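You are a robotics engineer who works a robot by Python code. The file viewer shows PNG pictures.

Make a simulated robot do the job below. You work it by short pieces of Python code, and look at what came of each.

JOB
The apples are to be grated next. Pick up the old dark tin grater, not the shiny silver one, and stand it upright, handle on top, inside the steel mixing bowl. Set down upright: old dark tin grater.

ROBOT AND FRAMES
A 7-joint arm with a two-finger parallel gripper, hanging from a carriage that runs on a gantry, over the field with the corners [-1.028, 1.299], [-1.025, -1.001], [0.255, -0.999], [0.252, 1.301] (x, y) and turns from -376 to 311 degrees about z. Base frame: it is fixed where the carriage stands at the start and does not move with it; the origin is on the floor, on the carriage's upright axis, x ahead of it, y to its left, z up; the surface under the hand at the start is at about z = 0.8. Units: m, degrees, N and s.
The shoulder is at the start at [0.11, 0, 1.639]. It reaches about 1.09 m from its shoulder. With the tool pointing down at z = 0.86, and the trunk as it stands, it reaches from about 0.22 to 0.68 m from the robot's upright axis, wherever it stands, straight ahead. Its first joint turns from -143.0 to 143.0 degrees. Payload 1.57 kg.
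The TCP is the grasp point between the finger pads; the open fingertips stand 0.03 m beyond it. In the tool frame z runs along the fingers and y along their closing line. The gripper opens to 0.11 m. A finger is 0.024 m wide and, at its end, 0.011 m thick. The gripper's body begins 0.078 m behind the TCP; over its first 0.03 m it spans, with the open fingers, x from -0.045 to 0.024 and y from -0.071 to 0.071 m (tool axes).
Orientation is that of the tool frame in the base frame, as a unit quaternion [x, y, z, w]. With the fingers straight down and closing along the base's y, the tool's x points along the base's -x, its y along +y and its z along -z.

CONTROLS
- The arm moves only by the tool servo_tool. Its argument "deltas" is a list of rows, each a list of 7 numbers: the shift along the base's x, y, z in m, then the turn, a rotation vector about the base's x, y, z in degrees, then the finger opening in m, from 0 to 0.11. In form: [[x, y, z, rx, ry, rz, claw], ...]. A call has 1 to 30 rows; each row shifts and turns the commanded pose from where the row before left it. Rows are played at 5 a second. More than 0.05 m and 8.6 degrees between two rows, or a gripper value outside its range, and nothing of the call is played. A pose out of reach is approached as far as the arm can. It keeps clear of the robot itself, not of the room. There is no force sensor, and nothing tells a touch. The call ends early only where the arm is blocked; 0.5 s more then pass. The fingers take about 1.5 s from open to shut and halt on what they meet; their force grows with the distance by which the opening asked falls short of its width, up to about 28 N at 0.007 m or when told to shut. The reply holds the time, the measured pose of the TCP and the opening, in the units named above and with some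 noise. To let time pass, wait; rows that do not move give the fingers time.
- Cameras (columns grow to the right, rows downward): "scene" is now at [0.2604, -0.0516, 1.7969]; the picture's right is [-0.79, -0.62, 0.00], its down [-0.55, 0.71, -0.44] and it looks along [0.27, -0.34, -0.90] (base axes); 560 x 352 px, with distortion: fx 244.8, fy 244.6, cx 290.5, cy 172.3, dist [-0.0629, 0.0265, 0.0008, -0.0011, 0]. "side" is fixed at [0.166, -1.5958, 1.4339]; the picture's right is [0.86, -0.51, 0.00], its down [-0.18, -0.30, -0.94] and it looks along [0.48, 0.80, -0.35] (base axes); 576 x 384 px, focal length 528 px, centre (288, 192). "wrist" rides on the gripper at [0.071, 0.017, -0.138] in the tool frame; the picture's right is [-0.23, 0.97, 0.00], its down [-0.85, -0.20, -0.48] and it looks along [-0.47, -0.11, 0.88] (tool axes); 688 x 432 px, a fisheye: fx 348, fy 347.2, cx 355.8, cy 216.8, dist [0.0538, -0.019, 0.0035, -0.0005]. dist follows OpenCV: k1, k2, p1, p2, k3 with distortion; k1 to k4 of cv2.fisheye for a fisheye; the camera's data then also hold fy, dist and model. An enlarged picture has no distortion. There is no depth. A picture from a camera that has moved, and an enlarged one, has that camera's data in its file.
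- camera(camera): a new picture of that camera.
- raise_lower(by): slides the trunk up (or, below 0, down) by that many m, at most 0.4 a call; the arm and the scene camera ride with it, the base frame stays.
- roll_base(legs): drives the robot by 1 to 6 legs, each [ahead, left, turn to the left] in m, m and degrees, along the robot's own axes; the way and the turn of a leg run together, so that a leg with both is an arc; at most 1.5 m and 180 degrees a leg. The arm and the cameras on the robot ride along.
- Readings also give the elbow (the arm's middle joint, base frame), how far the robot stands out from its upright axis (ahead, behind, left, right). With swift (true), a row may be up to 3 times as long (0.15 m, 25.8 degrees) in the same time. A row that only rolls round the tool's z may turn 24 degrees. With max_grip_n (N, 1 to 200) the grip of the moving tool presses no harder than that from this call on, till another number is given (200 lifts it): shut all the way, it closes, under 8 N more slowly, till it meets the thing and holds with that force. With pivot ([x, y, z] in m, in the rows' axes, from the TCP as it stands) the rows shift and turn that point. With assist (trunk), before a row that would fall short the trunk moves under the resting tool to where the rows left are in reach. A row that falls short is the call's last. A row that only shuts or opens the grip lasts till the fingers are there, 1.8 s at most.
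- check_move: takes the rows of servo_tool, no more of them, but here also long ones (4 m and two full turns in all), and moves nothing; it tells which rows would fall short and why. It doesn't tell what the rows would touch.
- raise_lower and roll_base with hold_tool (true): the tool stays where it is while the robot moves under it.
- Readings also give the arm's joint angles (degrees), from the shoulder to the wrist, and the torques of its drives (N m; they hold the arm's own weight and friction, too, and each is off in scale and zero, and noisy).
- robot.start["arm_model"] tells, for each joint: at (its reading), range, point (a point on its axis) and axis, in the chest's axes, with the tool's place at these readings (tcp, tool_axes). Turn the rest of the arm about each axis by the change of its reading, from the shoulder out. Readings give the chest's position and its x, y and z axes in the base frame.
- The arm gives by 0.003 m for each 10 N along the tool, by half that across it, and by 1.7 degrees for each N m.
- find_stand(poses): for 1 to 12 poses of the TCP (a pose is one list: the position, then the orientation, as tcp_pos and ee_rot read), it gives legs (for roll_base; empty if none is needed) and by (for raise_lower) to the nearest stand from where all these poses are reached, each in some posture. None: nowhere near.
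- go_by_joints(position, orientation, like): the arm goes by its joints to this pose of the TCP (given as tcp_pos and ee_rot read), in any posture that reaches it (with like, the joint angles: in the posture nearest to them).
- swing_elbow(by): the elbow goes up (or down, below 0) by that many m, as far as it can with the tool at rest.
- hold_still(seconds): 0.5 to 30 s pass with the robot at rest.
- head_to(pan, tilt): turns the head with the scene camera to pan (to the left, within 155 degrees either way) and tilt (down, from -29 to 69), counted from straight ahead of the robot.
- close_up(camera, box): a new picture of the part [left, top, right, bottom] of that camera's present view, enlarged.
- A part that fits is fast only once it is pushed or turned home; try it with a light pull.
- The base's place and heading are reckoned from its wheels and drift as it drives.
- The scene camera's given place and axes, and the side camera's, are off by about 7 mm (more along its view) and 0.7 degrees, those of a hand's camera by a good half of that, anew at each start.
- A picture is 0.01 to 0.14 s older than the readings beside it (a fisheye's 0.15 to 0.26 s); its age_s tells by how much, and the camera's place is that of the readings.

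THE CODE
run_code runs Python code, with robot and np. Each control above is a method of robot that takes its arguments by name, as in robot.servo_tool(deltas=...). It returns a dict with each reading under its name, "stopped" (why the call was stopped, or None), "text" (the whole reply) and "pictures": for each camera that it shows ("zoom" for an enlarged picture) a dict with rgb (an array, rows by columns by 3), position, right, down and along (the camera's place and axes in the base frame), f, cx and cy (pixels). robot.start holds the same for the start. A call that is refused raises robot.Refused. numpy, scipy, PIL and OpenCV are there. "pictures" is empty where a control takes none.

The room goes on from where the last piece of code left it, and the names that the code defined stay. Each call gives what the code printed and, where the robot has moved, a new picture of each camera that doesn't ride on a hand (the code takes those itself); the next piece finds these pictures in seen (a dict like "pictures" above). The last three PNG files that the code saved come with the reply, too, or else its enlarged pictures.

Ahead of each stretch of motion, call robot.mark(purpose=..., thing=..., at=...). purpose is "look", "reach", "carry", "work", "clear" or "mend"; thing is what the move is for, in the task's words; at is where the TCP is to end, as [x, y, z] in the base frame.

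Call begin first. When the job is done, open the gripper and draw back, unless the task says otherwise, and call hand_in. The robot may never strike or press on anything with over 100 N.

Request:
begin()

```text
The code runs in /workdir/runs/start0.
time_s: 0.0
tcp_pos: [0.4587, -0.4624, 1.1357]
ee_rot: [-0.001, 1.0, 0.0, 0.0]
width: 0.1101
joint angles: [8.6, 16.2, 36.0, 13.1, 45.4, -39.3, -49.7]
joint torques: [-0.38, 11.36, 5.96, 3.28, 0.16, 0.04, 0.08]
elbow: [0.3179, -0.3015, 1.375]
trunk travel left (down, up): [-0.492, 0.103]
robot x, y, heading: [0.0032, 0.0023, -0.3]
stands out: [0.526, 0.14, 0.1, 0.534]
chest position: [-0.0007, -0.0001, 1.5545]
chest axes: [[1.0, 0.0, 0.0], [0.0, 1.0, 0.0], [0.0, 0.0, 1.0]]
head pan, tilt: [-51.9, 64.0]
at 0 s; pictures: scene, side
```

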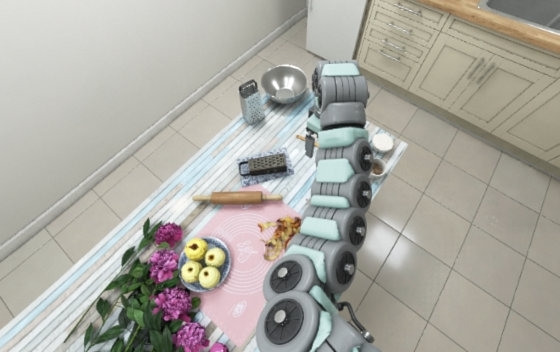

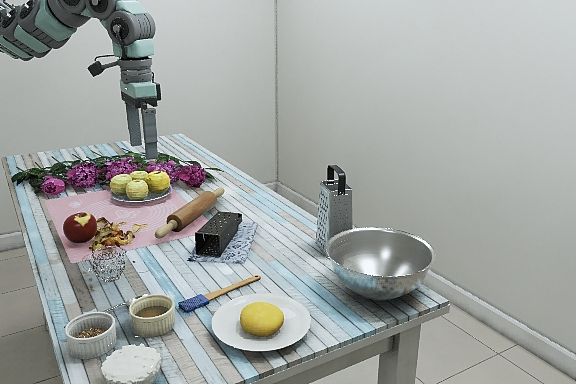

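```python
import json
from PIL import Image
print({k:(v if k not in('pictures',) else list(v)) for k,v in robot.start.items() if k!='text'})
for c,p in robot.start['pictures'].items():
    print(c,{k:v for k,v in p.items() if k!='rgb'})
z1=robot.close_up(camera='scene',box=[225,135,305,200])
z2=robot.close_up(camera='side',box=[175,195,275,275])
z3=robot.close_up(camera='scene',box=[225,50,325,130])
for z in (z1,z2,z3):
    print({k:(v if k!='rgb' else v.shape) for k,v in z['pictures']['zoom'].items()})
```

```text
{'stopped': None, 'time_s': 0.0, 'tcp_pos': [0.4587, -0.4624, 1.1357], 'ee_rot': [-0.001, 1.0, 0.0, 0.0], 'width': 0.1101, 'joint angles': [8.6, 16.2, 36.0, 13.1, 45.4, -39.3, -49.7], 'joint torques': [-0.38, 11.36, 5.96, 3.28, 0.16, 0.04, 0.08], 'elbow': [0.3179, -0.3015, 1.375], 'trunk travel left (down, up)': [-0.492, 0.103], 'robot x, y, heading': [0.0032, 0.0023, -0.3], 'stands out': [0.526, 0.14, 0.1, 0.534], 'chest position': [-0.0007, -0.0001, 1.5545], 'chest axes': [[1.0, 0.0, 0.0], [0.0, 1.0, 0.0], [0.0, 0.0, 1.0]], 'head pan, tilt': [-51.9, 64.0], 'pictures': ['scene', 'wrist', 'side'], 'arm_model': {'at': [8.59, 16.17, 35.99, 13.12, 45.43, -39.34, -49.7], 'range': [[-141.0, 141.0], [-24.0, 37.0], [-36.0, 36.0], [-17.0, 37.0], [-164.0, 164.0], [-39.0, 39.0], [-172.0, 172.0]], 'point': [[0.11, 0.0, 0.085], [0.1624, -0.0079, -0.1176], [0.244, -0.059, -0.1957], [0.3202, -0.2988, -0.1807], [0.3575, -0.3426, -0.1502], [0.4594, -0.4625, -0.1857], [0.4593, -0.4625, -0.2457]], 'axis': [[0.0, 0.0, -1.0], [-0.448, -2.9664, 0.0], [-1.3102, 0.1979, -1.4981], [-3.0021, -0.7974, 2.5202], [0.5725, -0.6723, 0.4692], [-2.2856, -1.9432, 0.0043], [-0.0015, -0.0004, -1.0]], 'slides': [False, False, False, False, False, False, False], 'tcp': [0.459, -0.4626, -0.4187],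 'tool_axes': [[-1.0, -0.0013, 0.0015], [-0.0013, 1.0, -0.0004], [-0.0015, -0.0004, -1.0]]}}
scene {'position': array([ 0.2604, -0.0516,  1.7969]), 'right': array([-0.7866, -0.6174,  0.    ]), 'down': array([-0.5549,  0.707 , -0.4385]), 'along': array([ 0.2708, -0.345 , -0.8987]), 'f': 244.8, 'cx': 290.5, 'cy': 172.3, 'fy': 244.6, 'dist': array([-0.0629,  0.0265,  0.0008, -0.0011,  0.    ]), 'model': 'radial', 'age_s': 0.047}
wrist {'position': array([ 0.3898, -0.4486,  1.2741]), 'right': array([ 2.256e-01,  9.742e-01, -6.000e-04]), 'down': array([ 0.8562, -0.198 ,  0.4773]), 'along': array([ 0.4649, -0.1083, -0.8788]), 'f': 348.0, 'cx': 355.8, 'cy': 216.8, 'fy': 347.2, 'dist': array([ 0.0538, -0.019 ,  0.0035, -0.0005]), 'model': 'fisheye', 'age_s': 0.238}
side {'position': array([ 0.166 , -1.5958,  1.4339]), 'right': array([ 0.8598, -0.5106,  0.    ]), 'down': array([-0.1798, -0.3028, -0.9359]), 'along': array([ 0.4779,  0.8047, -0.3522]), 'f': 527.5, 'cx': 288.0, 'cy': 192.0, 'age_s': 0.02}
{'position': array([ 0.2604, -0.0516,  1.7969]), 'right': array([-0.7866, -0.6174,  0.    ]), 'down': array([-0.5549,  0.707 , -0.4385]), 'along': array([ 0.2708, -0.345 , -0.8987]), 'f': 1309.4, 'cx': 417.2, 'cy': 200.9, 'age_s': 0.047, 'rgb': (350, 560, 3)}
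{'position': array([ 0.166 , -1.5958,  1.4339]), 'right': array([ 0.8598, -0.5106,  0.    ]), 'down': array([-0.1798, -0.3028, -0.9359]), 'along': array([ 0.4779,  0.8047, -0.3522]), 'f': 2532.1, 'cx': 590.4, 'cy': -14.4, 'age_s': 0.02, 'rgb': (384, 576, 3)}
{'position': array([ 0.2604, -0.0516,  1.7969]), 'right': array([-0.7866, -0.6174,  0.    ]), 'down': array([-0.5549,  0.707 , -0.4385]), 'along': array([ 0.2708, -0.345 , -0.8987]), 'f': 1041.5, 'cx': 346.8, 'cy': 530.5, 'age_s': 0.047, 'rgb': (350, 560, 3)}
at 0 s; pictures: 002_zoom.png, 003_zoom.png, 004_zoom.png
```

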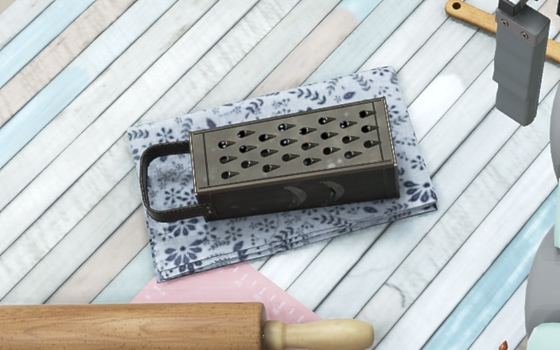

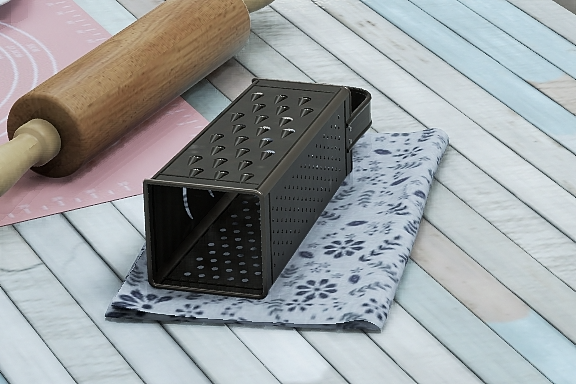

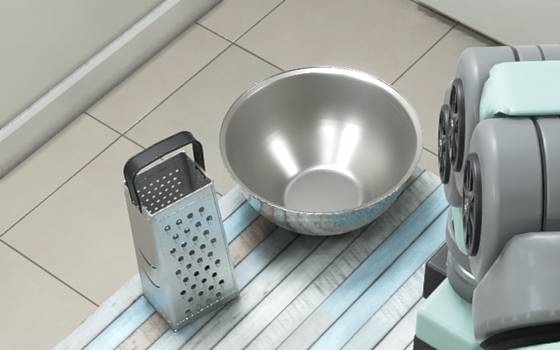

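```python
import cv2
from scipy.spatial.transform import Rotation as R
def save(p,name,s=1):
    im=Image.fromarray(p['rgb'])
    if s!=1: im=im.resize((int(im.width*s),int(im.height*s)),Image.LANCZOS)
    im.save(name)
def ray(p,u,v):
    fy=p.get('fy',p['f'])
    K=np.array([[p['f'],0,p['cx']],[0,fy,p['cy']],[0,0,1.]])
    pt=np.array([[[u,v]]],float)
    if p.get('model')=='fisheye':
        x,y=cv2.fisheye.undistortPoints(pt,K,np.array(p['dist'],float))[0,0]
    elif 'dist' in p:
        x,y=cv2.undistortPoints(pt,K,np.array(p['dist'],float))[0,0]
    else:
        x,y=(u-p['cx'])/p['f'],(v-p['cy'])/fy
    d=x*np.array(p['right'])+y*np.array(p['down'])+np.array(p['along'])
    return np.array(p['position'],float),d/np.linalg.norm(d)
def proj(p,X):
    X=np.atleast_2d(X)-np.array(p['position'])
    C=np.stack([X@p['right'],X@p['down'],X@p['along']],1)
    fy=p.get('fy',p['f'])
    K=np.array([[p['f'],0,p['cx']],[0,fy,p['cy']],[0,0,1.]])
    if p.get('model')=='fisheye':
        return cv2.fisheye.projectPoints(C[None].astype(float),np.zeros(3),np.zeros(3),K,np.array(p['dist'],float))[0][0]
    d=np.array(p['dist'],float) if 'dist' in p else np.zeros(5)
    return cv2.projectPoints(C.astype(float),np.zeros(3),np.zeros(3),K,d)[0][:,0]
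def onz(p,u,v,z):
    o,d=ray(p,u,v); return o+d*(z-o[2])/d[2]
def tri(*obs):
    A=np.zeros((3,3));b=np.zeros(3);rs=[]
    for p,u,v in obs:
        o,d=ray(p,u,v);M=np.eye(3)-np.outer(d,d);A+=M;b+=M@o;rs.append((o,M))
    X=np.linalg.solve(A,b)
    return X,[round(float(np.linalg.norm(M@(X-o))),4) for o,M in rs]
np.set_printoptions(precision=4,suppress=True)
G1=z1['pictures']['zoom'];G2=z2['pictures']['zoom'];B1=z3['pictures']['zoom']
B2=robot.close_up(camera='side',box=[300,155,450,310])['pictures']['zoom']
W0=robot.camera(camera='wrist')['pictures']['wrist']
save(G1,'a.png',2);save(G2,'b.png',2);save(W0,'c.png',2)
```

```text
at 0 s; pictures: a.png, b.png, c.png
```

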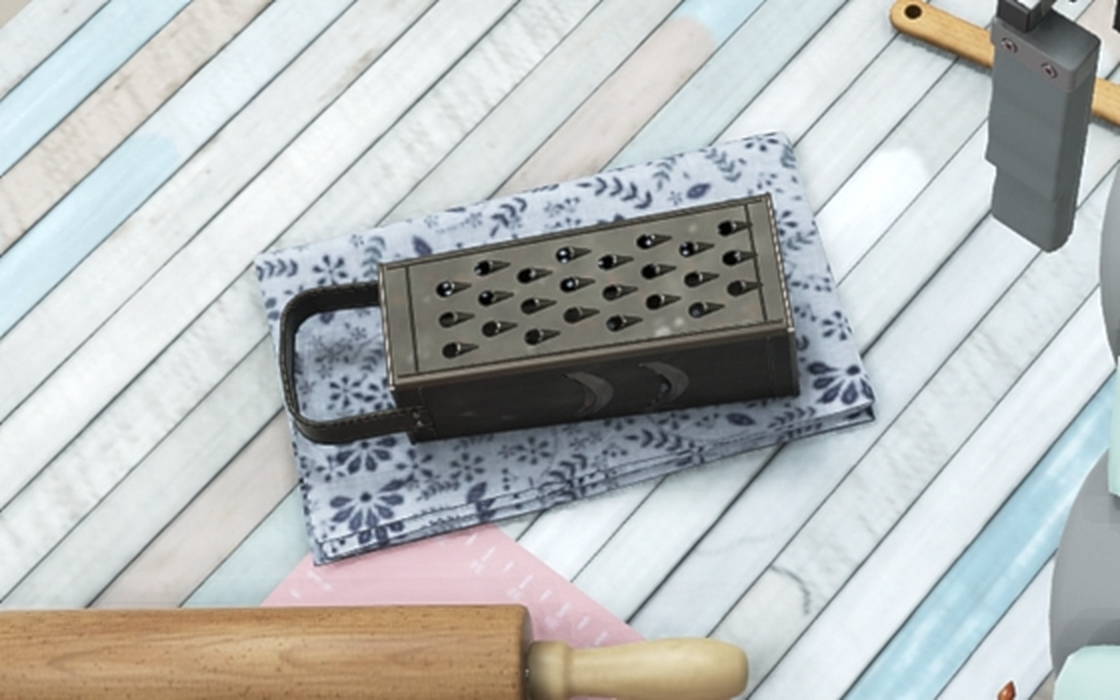

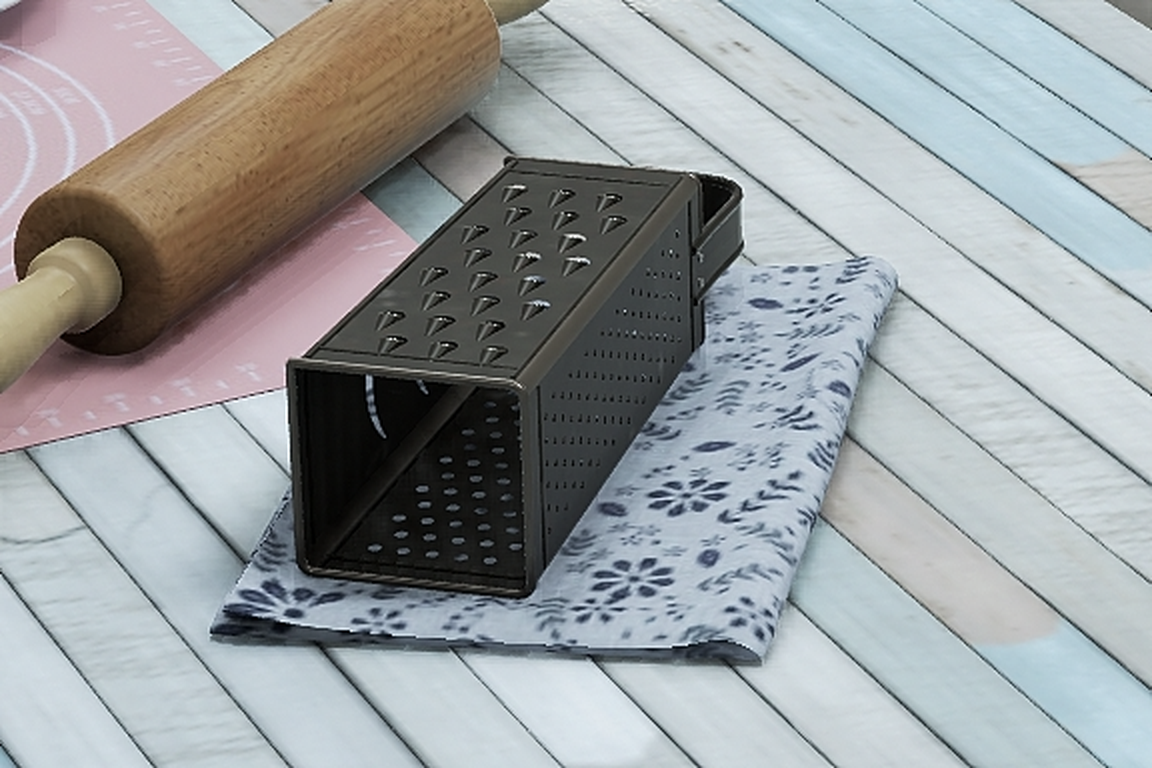

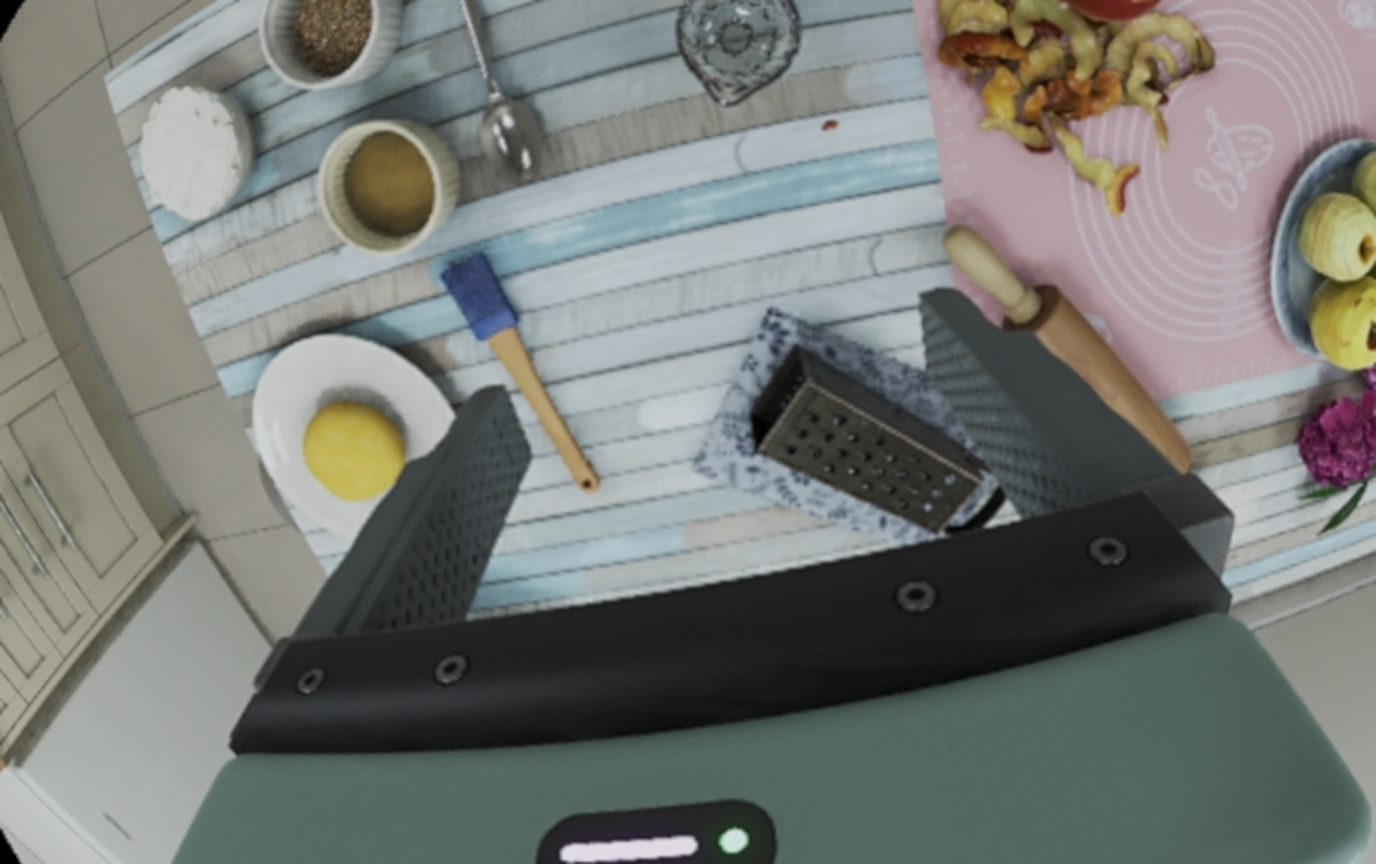

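```python
W1=robot.close_up(camera='wrist',box=[335,145,515,285])['pictures']['zoom']
save(W1,'a.png',2);save(B1,'b.png',2);save(B2,'c.png',2)
print({k:v for k,v in W1.items() if k!='rgb'})
```

```text
{'position': array([ 0.3898, -0.4486,  1.2741]), 'right': array([ 0.2256,  0.9742, -0.0006]), 'down': array([ 0.8562, -0.198 ,  0.4773]), 'along': array([ 0.4649, -0.1083, -0.8788]), 'f': 1241.9, 'cx': 75.3, 'cy': 351.1, 'age_s': 0.238}
at 0 s; pictures: a.png, b.png, c.png
```

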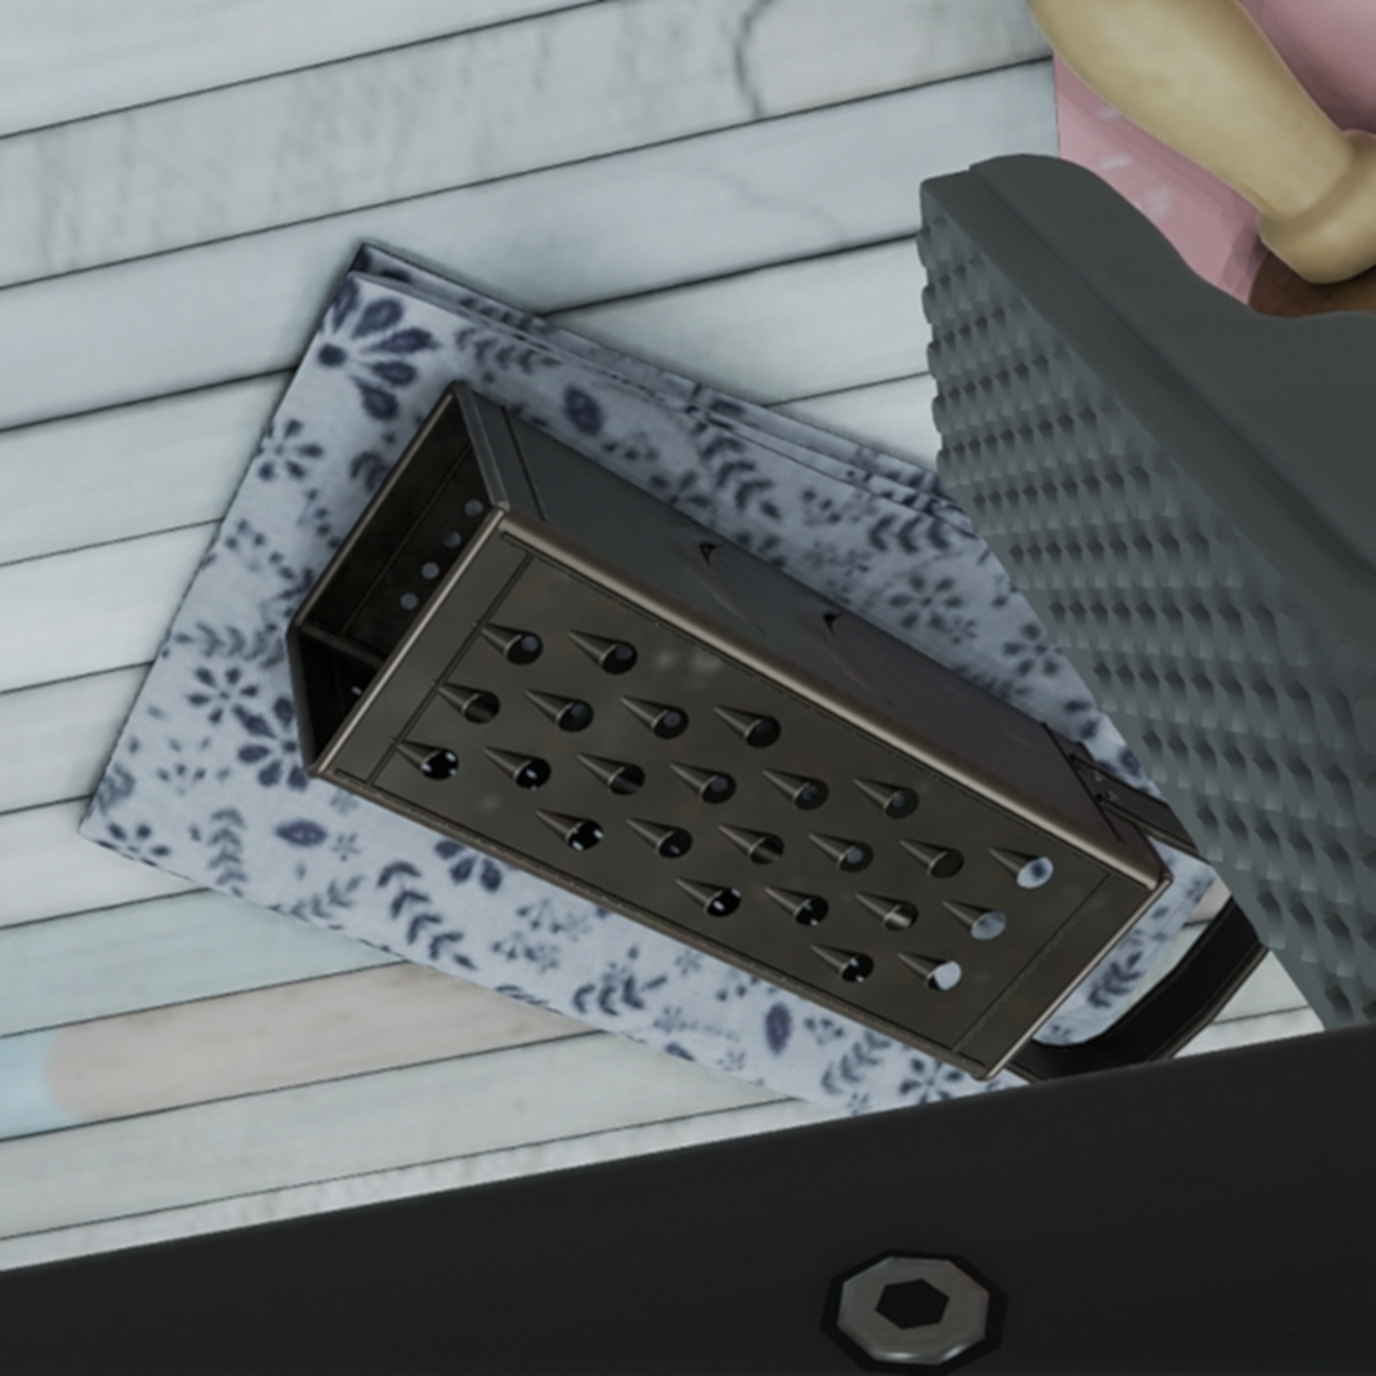

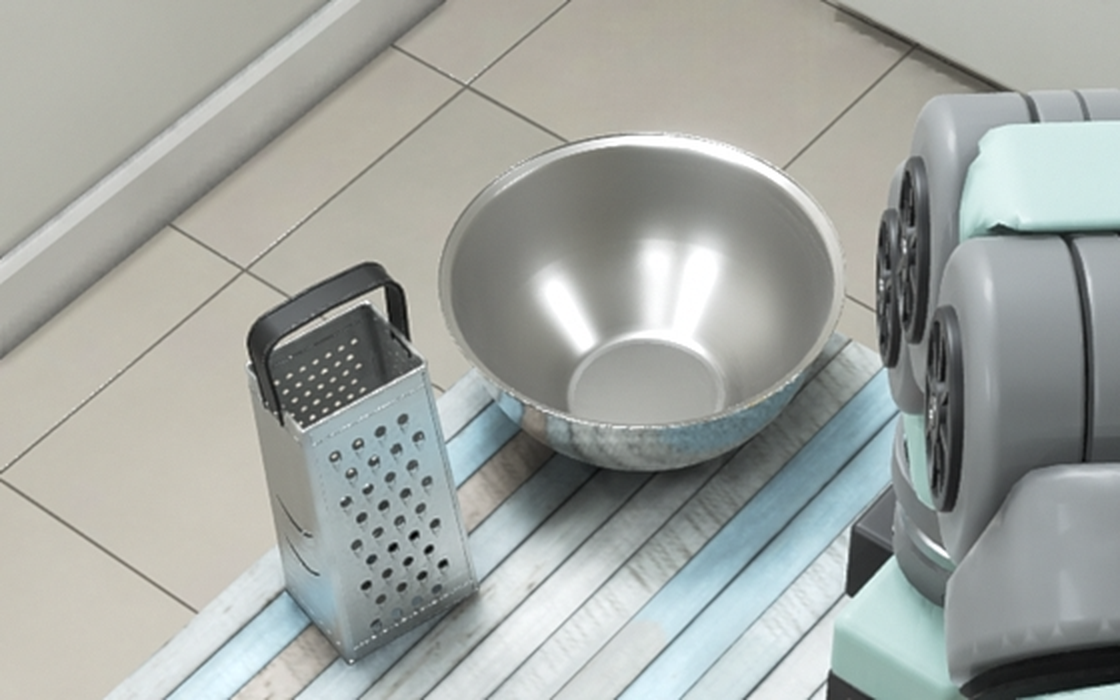

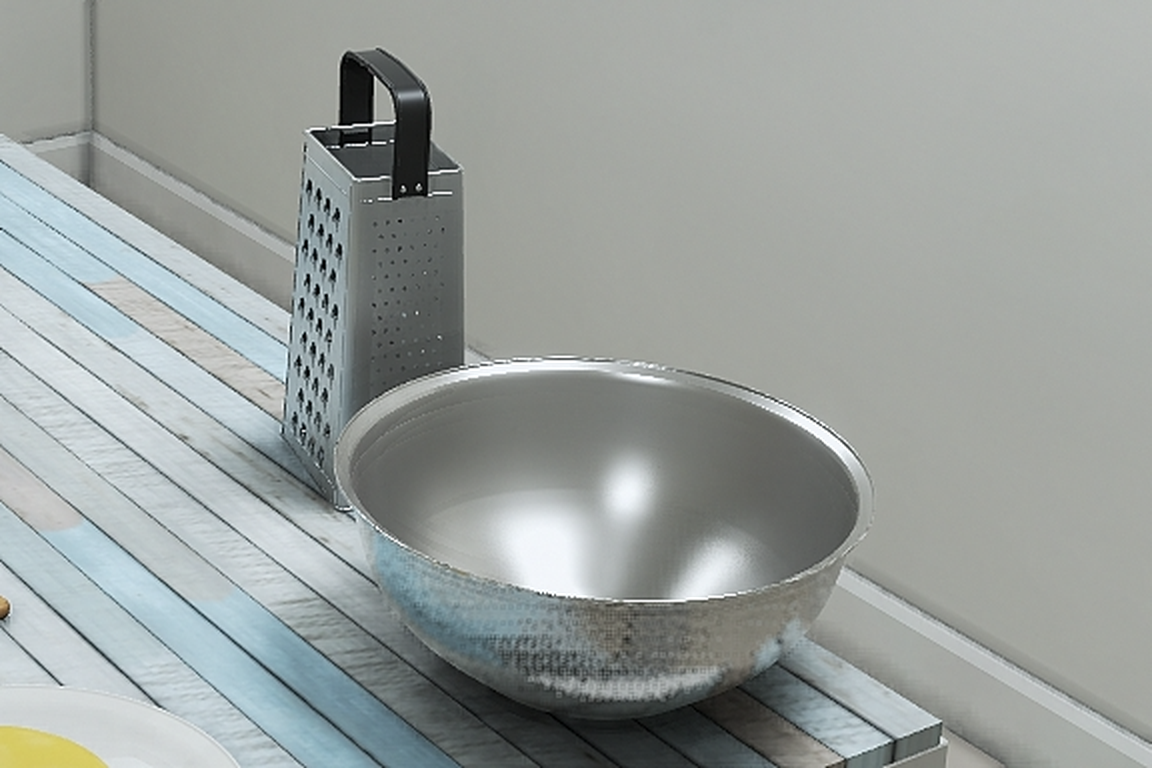

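```python
obs={
'BRu':[(G1,792,328),(G2,290,363),(W1,500,508)],
'BFu':[(G1,769,196),(G2,524,385),(W1,312,772)],
'TRu':[(G1,393,385),(G2,508,159),(W1,1167,878)],
'TFu':[(G1,381,265),(G2,697,175),(W1,988,1076)],
'BRl':[(G1,797,393),(G2,301,571),(W1,455,386)],
'BFl':[(G2,532,595),(W1,293,628)],
'cBR':[(G1,875,420),(G2,211,636),(W1,363,241)],
'cBF':[(G1,787,133),(G2,763,661),(W1,80,830)],
}
P={}
for k,o in obs.items():
    o=[(p,u/2-.25,v/2-.25) for p,u,v in o]
    P[k],r=tri(*o); print(k,P[k],r, tri(*o[-2:]), tri(*o[:2]))
for a,b in [('BRu','BFu'),('TRu','TFu'),('BRu','TRu'),('BFu','TFu'),('BRu','BRl'),('BFu','BFl')]:
    d=P[b]-P[a];print(a,b,d,np.linalg.norm(d),np.degrees(np.arctan2(d[1],d[0])))
from scipy.optimize import least_squares
rim1=[(440,290),(468,207),(560,146),(660,132),(760,157),(828,222),(846,280),(825,345),(745,410),(640,430),(545,416),(470,362)]
rim2=[(335,465),(370,405),(450,369),(560,356),(680,369),(790,404),(860,461),(874,500),(845,552),(760,590),(640,603),(520,592),(420,558),(355,510)]
def res(x):
    out=[]
    for p,pts in((B1,rim1),(B2,rim2)):
        for u,v in pts:
            X=onz(p,u/2,v/2,x[2]); out.append(np.linalg.norm(X[:2]-x[:2])-x[3])
    return out
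s=least_squares(res,[0.8,-0.7,0.9,0.12]);print(s.x,np.array(s.fun))
for z in (0.80,0.805,0.81):
    print([onz(B1,u/2,v/2,z) for u,v in[(570,392),(724,388),(645,338),(647,390)]])
print('silver',tri((B1,302/2,432/2),(B2,306/2,131/2)),tri((B1,425/2,365/2),(B2,353/2,180/2)),tri((B1,350/2,661/2),(B2,283/2,433/2)),tri((B1,478/2,588/2),(B2,338/2,508/2)))
print('silver handle',tri((B1,315/2,292/2),(B2,385/2,60/2)))
```

```text
BRu [ 0.5813 -0.4279  0.8632] [0.0054, 0.0042, 0.0014] (array([ 0.5833, -0.4291,  0.8648]), [0.0015, 0.0015]) (array([ 0.5809, -0.427 ,  0.863 ]), [0.0047, 0.0047])
BFu [ 0.6283 -0.4714  0.8624] [0.0063, 0.0052, 0.0015] (array([ 0.6306, -0.4729,  0.8642]), [0.0021, 0.0021]) (array([ 0.6281, -0.4703,  0.862 ]), [0.0057, 0.0057])
TRu [ 0.6942 -0.3115  0.8555] [0.0055, 0.0043, 0.0013] (array([ 0.6967, -0.312 ,  0.8566]), [0.0015, 0.0015]) (array([ 0.6937, -0.3111,  0.8552]), [0.0049, 0.0049])
TFu [ 0.7365 -0.3497  0.8547] [0.0061, 0.0051, 0.001] (array([ 0.7396, -0.3498,  0.8555]), [0.002, 0.002]) (array([ 0.7361, -0.3495,  0.8543]), [0.0056, 0.0056])
BRl [ 0.5805 -0.4292  0.8028] [0.0053, 0.0036, 0.002] (array([ 0.5824, -0.4307,  0.8046]), [0.001, 0.001]) (array([ 0.5799, -0.4281,  0.8024]), [0.0044, 0.0044])
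BFl [ 0.63   -0.4734  0.8034] [0.0018, 0.0018] (array([ 0.63  , -0.4734,  0.8034]), [0.0018, 0.0018]) (array([ 0.63  , -0.4734,  0.8034]), [0.0018, 0.0018])
cBR [ 0.549  -0.4417  0.7971] [0.0058, 0.0046, 0.0015] (array([ 0.5512, -0.4431,  0.799 ]), [0.0017, 0.0017]) (array([ 0.5486, -0.4408,  0.7968]), [0.0052, 0.0052])
cBF [ 0.6676 -0.5297  0.798 ] [0.0063, 0.0045, 0.0019] (array([ 0.6706, -0.5302,  0.799 ]), [0.0013, 0.0013]) (array([ 0.6669, -0.5295,  0.7973]), [0.0054, 0.0054])
BRu BFu [ 0.0471 -0.0435 -0.0009] 0.0641137602541461 -42.76509570705589
TRu TFu [ 0.0423 -0.0382 -0.0009] 0.05697539585479106 -42.09206082759123
BRu TRu [ 0.1129  0.1164 -0.0077] 0.16233785617854873 45.86845869308302
BFu TFu [ 0.1081  0.1217 -0.0077] 0.16299268494246696 48.387858913818235
BRu BRl [-0.0008 -0.0013 -0.0605] 0.06048888540866301 -120.17624783042227
BFu BFl [ 0.0016 -0.002  -0.059 ] 0.05901893997611728 -51.12277393552147
[ 0.8802 -0.7862  0.8963  0.1207] [-0.0046 -0.0073 -0.0077 -0.0053 -0.0016 -0.0001  0.0034  0.0048  0.006
  0.004   0.0041 -0.0009 -0.0062 -0.0052 -0.0006  0.0037  0.0046  0.0065
  0.0045  0.0041  0.0027  0.0009 -0.0008 -0.0007 -0.003  -0.0054]
[array([ 0.9124, -0.7559,  0.8   ]), array([ 0.838 , -0.8186,  0.8   ]), array([ 0.9038, -0.8208,  0.8   ]), array([ 0.8752, -0.7872,  0.8   ])]
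[array([ 0.9092, -0.7524,  0.805 ]), array([ 0.8351, -0.8147,  0.805 ]), array([ 0.9005, -0.8169,  0.805 ]), array([ 0.8721, -0.7835,  0.805 ])]
[array([ 0.9059, -0.7488,  0.81  ]), array([ 0.8322, -0.8109,  0.81  ]), array([ 0.8973, -0.8131,  0.81  ]), array([ 0.8691, -0.7799,  0.81  ])]
silver (array([ 0.8943, -0.5286,  0.9749]), [0.0041, 0.0041]) (array([ 0.8737, -0.6017,  0.9755]), [0.0035, 0.0035]) (array([ 0.889 , -0.5193,  0.7967]), [0.0051, 0.0051]) (array([ 0.8649, -0.6071,  0.7966]), [0.0051, 0.0051])
silver handle (array([ 0.9133, -0.5718,  1.0236]), [0.0029, 0.0029])
at 0 s; pictures: none, as the robot has not moved
```

```python
F2=robot.close_up(camera='side',box=[105,90,185,170])['pictures']['zoom']
F1=robot.close_up(camera='scene',box=[285,110,345,165])['pictures']['zoom']
FW=robot.close_up(camera='wrist',box=[200,110,520,300])['pictures']['zoom']
def mk(p,pts,name,s=2,lines=[]):
    im=cv2.resize(p['rgb'],None,fx=s,fy=s,interpolation=cv2.INTER_CUBIC)
    if len(pts):
        for q in proj(p,np.array(pts)):
            if np.all(np.abs(q)<1e4): cv2.circle(im,(int(round((q[0]+.5)*s-.5)),int(round((q[1]+.5)*s-.5))),2,(255,0,0),-1)
    for L in lines:
        q=proj(p,np.array(L)); q=((q+.5)*s-.5)
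        cv2.polylines(im,[np.round(q*16).astype(np.int32)],False,(0,255,0),1,cv2.LINE_AA,4)
    Image.fromarray(im).save(name)
tcp0=np.array(robot.start['tcp_pos']);R0=R.from_quat(robot.start['ee_rot'])
tips=[tcp0+R0.apply([x,y,0.03]) for x in(-.012,.012) for y in(-.066,-.055,.055,.066)]
mk(F2,tips,'a.png');mk(F1,tips,'b.png');mk(FW,tips,'c.png')
```

```text
at 0 s; pictures: a.png, b.png, c.png
```

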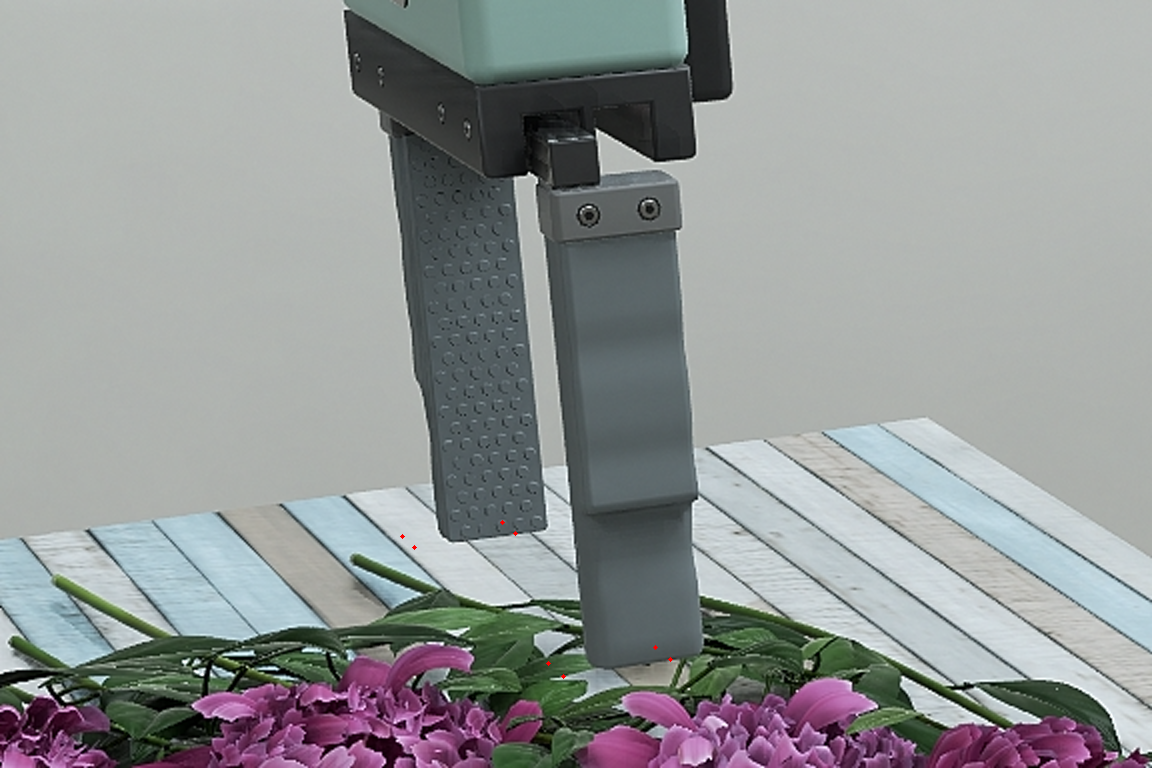

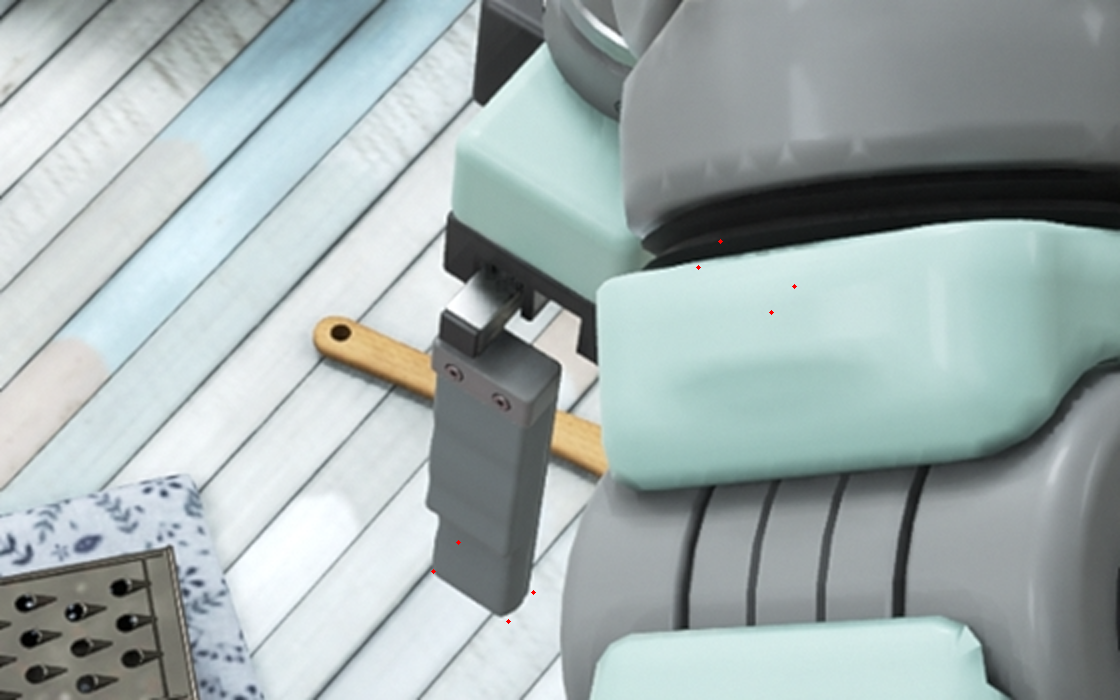

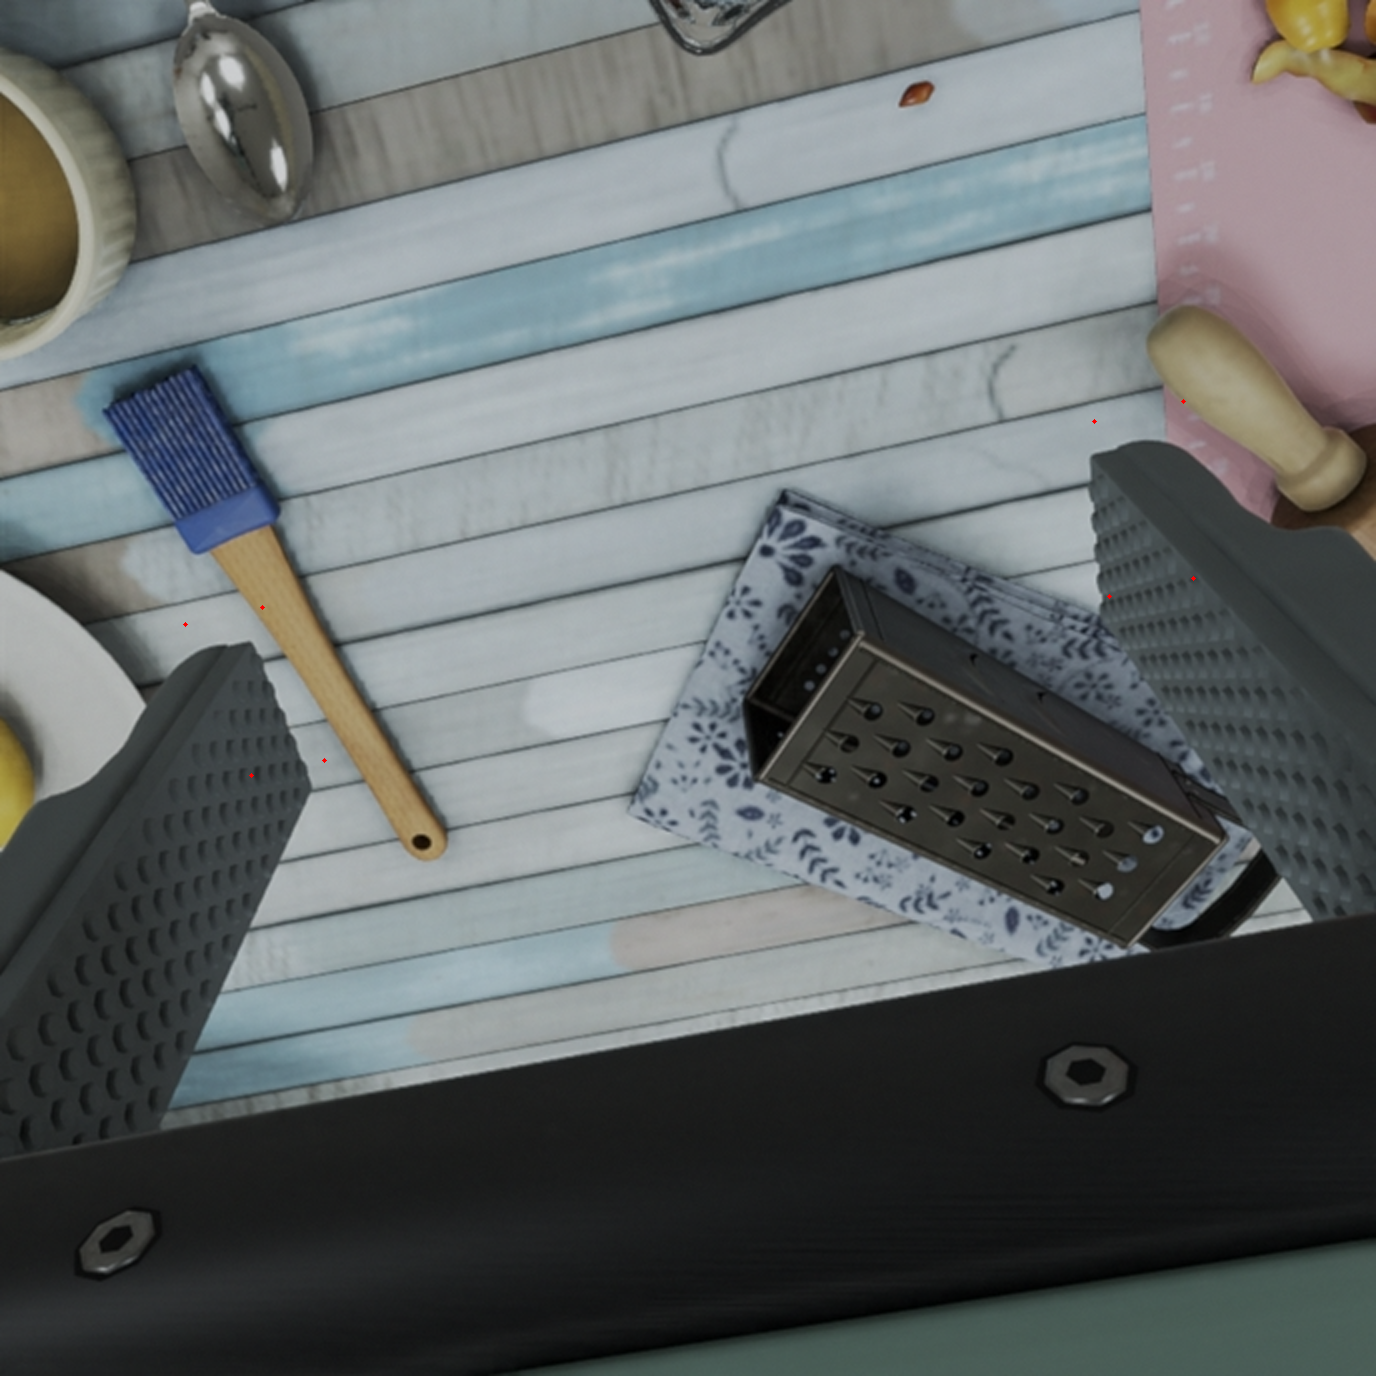

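```python
def adj(p,c):
    q=dict(p); Rm=np.stack([p['right'],p['down'],p['along']],1)
    U,_,Vt=np.linalg.svd(Rm);Rm=U@Vt
    q['position']=np.array(p['position'])+Rm@c[:3]
    Rn=Rm@R.from_rotvec(c[3:6]).as_matrix()
    q['right'],q['down'],q['along']=Rn.T
    return q
def h(u): return (u+.5)/2-.5
name={id(G1):0,id(B1):0,id(F1):0,id(G2):1,id(B2):1,id(F2):1,id(W1):2,id(FW):2,id(W0):2}
T=lambda x,y,z=0.03: tcp0+R0.apply([x,y,z])
known=[(F2,443,543,T(.012,.055)),(F2,547,530,T(-.012,.055)),(F2,597,669,T(.012,-.066)),(F2,703,655,T(-.012,-.066)),
(F1,433,571,T(-.012,.066)),(F1,505,618,T(.012,.066)),
(FW,1090,455,T(.012,.055)),(FW,1103,622,T(-.012,.055)),(FW,250,642,T(.012,-.055)),(FW,312,790,T(-.012,-.055))]
ob=dict(obs)
ob['hole']=[(F1,340,332),(FW,422,842)]
ob['s1']=[(B1,302,432),(B2,306,131)];ob['s2']=[(B1,425,365),(B2,353,180)];ob['s3']=[(B1,350,661),(B2,283,433)];ob['s4']=[(B1,478,588),(B2,338,508)]
ob['mat']=[(G1,493,523),(G2,419,243)]
keys=list(ob)
X0=np.array([tri(*[(p,h(u),h(v)) for p,u,v in ob[k]])[0] for k in keys])
def rr(p,u,v,X,sig):
    o,d=ray(p,h(u),h(v)); w=X-o
    return np.cross(d,w)/sig
def resBA(x):
    C=x[:18].reshape(3,6);bw=x[18:22];zt=x[22];X=x[23:].reshape(-1,3);out=[]
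    cache={}
    def A(p):
        if id(p) not in cache: cache[id(p)]=adj(p,C[name[id(p)]])
        return cache[id(p)]
    for i,sg in enumerate((1,1,.6)):
        out+=list(C[i,:3]/(np.array([.004,.004,.007])*sg))+list(C[i,3:]/np.radians(.5*sg))
    for p,u,v,Xk in known: out+=list(rr(A(p),u,v,Xk,.0012))
    for k,Xk in zip(keys,X):
        for p,u,v in ob[k]: out+=list(rr(A(p),u,v,Xk,.0008))
    for p,pts in((B1,rim1),(B2,rim2)):
        for u,v in pts:
            Y=onz(A(p),h(u),h(v),bw[2]); out.append((np.linalg.norm(Y[:2]-bw[:2])-bw[3])/.0012)
    for k in('s3','s4','mat','cBR','cBF'): out.append((X[keys.index(k),2]-zt)/.0012)
    return np.array(out)
sol=least_squares(resBA,np.r_[np.zeros(18),s.x,0.8,X0.ravel()])
Cc=sol.x[:18].reshape(3,6);print(Cc[:,:3],np.degrees(Cc[:,3:]));print('bowl',sol.x[18:22],'table',sol.x[22],'rms',np.sqrt(np.mean(sol.fun**2)))
P={k:X for k,X in zip(keys,sol.x[23:].reshape(-1,3))}
for k in P: print(k,P[k])
cov=np.linalg.inv(sol.jac.T@sol.jac);print(np.sqrt(np.diag(cov))[18:29])
zt=sol.x[22];bowl=sol.x[18:22]
B1a=adj(B1,Cc[0]);G1a=adj(G1,Cc[0])
print([onz(B1a,h(u),h(v),zt+.003) for u,v in[(570,392),(724,388),(645,338),(647,390)]])
print('handle',[onz(G1a,h(u),h(v),.838) for u,v in[(281,330),(285,400),(300,293),(315,428)]])
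print('pin',[onz(G1a,h(u),h(v),zt+.03) for u,v in[(745,672),(527,607),(0,612)]])
```

```text
[[-0.0016  0.0044  0.0208]
 [ 0.0019 -0.0077  0.025 ]
 [ 0.0019 -0.0035  0.0012]] [[ 0.5503  0.141   0.9901]
 [-0.3247 -0.7788 -0.1645]
 [ 0.1679 -0.2949  0.2199]]
bowl [ 0.8627 -0.7843  0.906   0.1171] table 0.8127836816327096 rms 2.3271274058425413
BRu [ 0.5743 -0.4284  0.8697]
BFu [ 0.6199 -0.4714  0.8693]
TRu [ 0.6836 -0.3161  0.8637]
TFu [ 0.7245 -0.3536  0.8632]
BRl [ 0.5736 -0.43    0.8106]
BFl [ 0.6188 -0.4725  0.81  ]
cBR [ 0.5423 -0.4421  0.8073]
cBF [ 0.6574 -0.5288  0.8086]
hole [ 0.6498 -0.6107  0.813 ]
s1 [ 0.8765 -0.53    0.983 ]
s2 [ 0.8566 -0.6014  0.9834]
s3 [ 0.8715 -0.5215  0.8108]
s4 [ 0.8483 -0.6071  0.8105]
mat [ 0.6447 -0.3059  0.8268]
[0.0024 0.0022 0.0017 0.0006 0.0019 0.0011 0.0011 0.0016 0.0012 0.0011
 0.0016]
[array([ 0.898 , -0.7546,  0.8158]), array([ 0.8242, -0.814 ,  0.8158]), array([ 0.8886, -0.8177,  0.8158]), array([ 0.8611, -0.7843,  0.8158])]
handle [array([ 0.7521, -0.3158,  0.838 ]), array([ 0.7291, -0.2932,  0.838 ]), array([ 0.7575, -0.3332,  0.838 ]), array([ 0.7111, -0.2912,  0.838 ])]
pin [array([ 0.509 , -0.3118,  0.8428]), array([ 0.5922, -0.2822,  0.8428]), array([ 0.7524, -0.1587,  0.8428])]
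at 0 s; pictures: none, as the robot has not moved
```

```python
del ob['mat']
keys=list(ob)
X0=np.array([tri(*[(p,h(u),h(v)) for p,u,v in ob[k]])[0] for k in keys])
def resBA(x):
    C=x[:18].reshape(3,6);bw=x[18:22];zt=x[22];X=x[23:].reshape(-1,3);out=[]
    cache={}
    def A(p):
        if id(p) not in cache: cache[id(p)]=adj(p,C[name[id(p)]])
        return cache[id(p)]
    for i,sg in enumerate((1,1,.6)):
        out+=list(C[i,:3]/(np.array([.004,.004,.007])*sg))+list(C[i,3:]/np.radians(.5*sg))
    for p,u,v,Xk in known: out+=list(rr(A(p),u,v,Xk,.0012))
    for k,Xk in zip(keys,X):
        for p,u,v in ob[k]: out+=list(rr(A(p),u,v,Xk,.0008))
    for p,pts in((B1,rim1),(B2,rim2)):
        for u,v in pts:
            Y=onz(A(p),h(u),h(v),bw[2]); out.append((np.linalg.norm(Y[:2]-bw[:2])-bw[3])/.0012)
    for k in('s3','s4','cBR','cBF'): out.append((X[keys.index(k),2]-zt)/.002)
    return np.array(out)
sol=least_squares(resBA,np.r_[np.zeros(18),s.x,0.8,X0.ravel()])
Cc=sol.x[:18].reshape(3,6);print(Cc[:,:3],np.degrees(Cc[:,3:]));print('bowl',sol.x[18:22],'table',sol.x[22],'rms',np.sqrt(np.mean(sol.fun**2)), np.abs(sol.fun).max())
P={k:X for k,X in zip(keys,sol.x[23:].reshape(-1,3))}
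for k in P: print(k,P[k])
cov=np.linalg.inv(sol.jac.T@sol.jac);print(np.sqrt(np.diag(cov))[18:29])
zt=sol.x[22];bowl=sol.x[18:22]
B1a=adj(B1,Cc[0]);G1a=adj(G1,Cc[0])
print([onz(B1a,h(u),h(v),zt+.003) for u,v in[(570,392),(724,388),(645,338),(647,390)]])
print('handle',[onz(G1a,h(u),h(v),.838) for u,v in[(281,330),(285,400),(300,293),(315,428)]])
print('pin',[onz(G1a,h(u),h(v),zt+.03) for u,v in[(745,672),(527,607),(0,612)]])
for a,b in [('BRu','BFu'),('TRu','TFu'),('BRu','TRu'),('BFu','TFu'),('BRu','BRl'),('BFu','BFl')]:
    d=P[b]-P[a];print(a,b,d,np.linalg.norm(d),np.degrees(np.arctan2(d[1],d[0])))
```

```text
[[ 0.0019  0.0007  0.0029]
 [-0.0011 -0.0035 -0.0026]
 [ 0.001  -0.0029  0.0006]] [[ 0.0678 -0.116  -0.0246]
 [-0.3219 -0.2801  0.2968]
 [ 0.4025  0.0406  0.0838]]
bowl [ 0.877  -0.7864  0.8931  0.1203] table 0.7958898139634689 rms 0.43020678500013304 1.3415722717394891
BRu [ 0.5764 -0.4262  0.8627]
BFu [ 0.6235 -0.4695  0.8614]
TRu [ 0.6888 -0.3103  0.8546]
TFu [ 0.7312 -0.3483  0.8534]
BRl [ 0.5755 -0.4275  0.8022]
BFl [ 0.6227 -0.4705  0.8008]
cBR [ 0.544  -0.44    0.7965]
cBF [ 0.6628 -0.5276  0.7964]
hole [ 0.6562 -0.6123  0.8   ]
s1 [ 0.8901 -0.5267  0.9737]
s2 [ 0.8698 -0.5995  0.9743]
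s3 [ 0.8844 -0.5175  0.7954]
s4 [ 0.8607 -0.6051  0.7953]
[0.0025 0.0023 0.0019 0.0006 0.0022 0.0011 0.0011 0.0016 0.0012 0.0012
 0.0016]
[array([ 0.9143, -0.7564,  0.7989]), array([ 0.8399, -0.819 ,  0.7989]), array([ 0.9057, -0.8212,  0.7989]), array([ 0.8771, -0.7877,  0.7989])]
handle [array([ 0.7499, -0.3051,  0.838 ]), array([ 0.7264, -0.2827,  0.838 ]), array([ 0.7557, -0.3226,  0.838 ]), array([ 0.7081, -0.281 ,  0.838 ])]
pin [array([ 0.5085, -0.3105,  0.8259]), array([ 0.5936, -0.2782,  0.8259]), array([ 0.7565, -0.1476,  0.8259])]
BRu BFu [ 0.0471 -0.0433 -0.0013] 0.06402389924743979 -42.60706344266278
TRu TFu [ 0.0423 -0.038  -0.0013] 0.056892245260923256 -41.888620701880505
BRu TRu [ 0.1124  0.1159 -0.0081] 0.1616828230924587 45.871991685360264
BFu TFu [ 0.1077  0.1213 -0.0081] 0.16235977411398222 48.40004952873483
BRu BRl [-0.0009 -0.0013 -0.0606] 0.06059190485143127 -125.92015382367588
BFu BFl [-0.0008 -0.001  -0.0606] 0.060581548658378226 -131.0053675379277
at 0 s; pictures: none, as the robot has not moved
```

```python
gb=np.mean([P[k] for k in('BRu','BFu','BRl','BFl')],0)
gt=(P['TRu']+P['TFu'])/2-[0,0,.0263]
a=(gt-gb);L=np.linalg.norm(a);a/=L
wv=np.cross([0,0,1],a);wv/=np.linalg.norm(wv)   # left of the axis
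up=np.cross(a,wv)
print(gb,gt,L,a,wv,up)
Rg=R.from_matrix(np.stack([up,-wv,a],1));print(np.linalg.det(np.stack([up,-wv,a],1)))
def grasp(th,s_=0.122,o=0.013):
    t=np.radians(th);z=-a*np.cos(t)-up*np.sin(t);x=-a*np.sin(t)+up*np.cos(t)
    return gb+a*s_+up*o,R.from_matrix(np.stack([x,np.cross(z,x),z],1))
def place(pg,Rt,hd,base):
    d=np.array([np.cos(np.radians(hd)),np.sin(np.radians(hd)),0]);z=np.array([0,0,1.])
    Rn=R.from_matrix(np.stack([-d,np.cross(z,-d),z],1))
    D=Rn*Rg.inv()
    return base+D.apply(pg-gb),D*Rt
pose=lambda p,r:[float(v) for v in np.r_[p,r.as_quat()]]
bb=np.array([bowl[0],bowl[1],zt+.003])
for th in(45,):
  pg,Rt=grasp(th)
  for hd in(47,20,0,-20):
    pp,Rp=place(pg,Rt,hd,bb)
    r=robot.find_stand(poses=[pose(pg,Rt),pose(pg-Rt.apply([0,0,.08]),Rt),pose(pp,Rp),pose(pp+[0,0,.14],Rp)])
    print(th,hd,pg,pp,r['text'])
```

```text
[ 0.5995 -0.4484  0.8318] [ 0.71   -0.3293  0.8277] 0.16254328032049348 [ 0.6797  0.733  -0.0252] [-0.7332  0.68    0.    ] [0.0172 0.0185 0.9997]
1.0000000000000002
45 47 [ 0.6827 -0.3587  0.8417] [ 0.8681 -0.7959  0.9209] legs: [[0.2511, -0.4502, 0.0]]
by: -0.2
45 20 [ 0.6827 -0.3587  0.8417] [ 0.8648 -0.7909  0.9209] legs: [[0.251, -0.3752, 0.0]]
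by: -0.2
45 0 [ 0.6827 -0.3587  0.8417] [ 0.864  -0.7864  0.9209] legs: [[0.225, -0.3, 0.0]]
by: -0.2
45 -20 [ 0.6827 -0.3587  0.8417] [ 0.8648 -0.782   0.9209] legs: [[0.225, -0.3, 0.0]]
by: -0.2
at 0 s; pictures: scene, side
```

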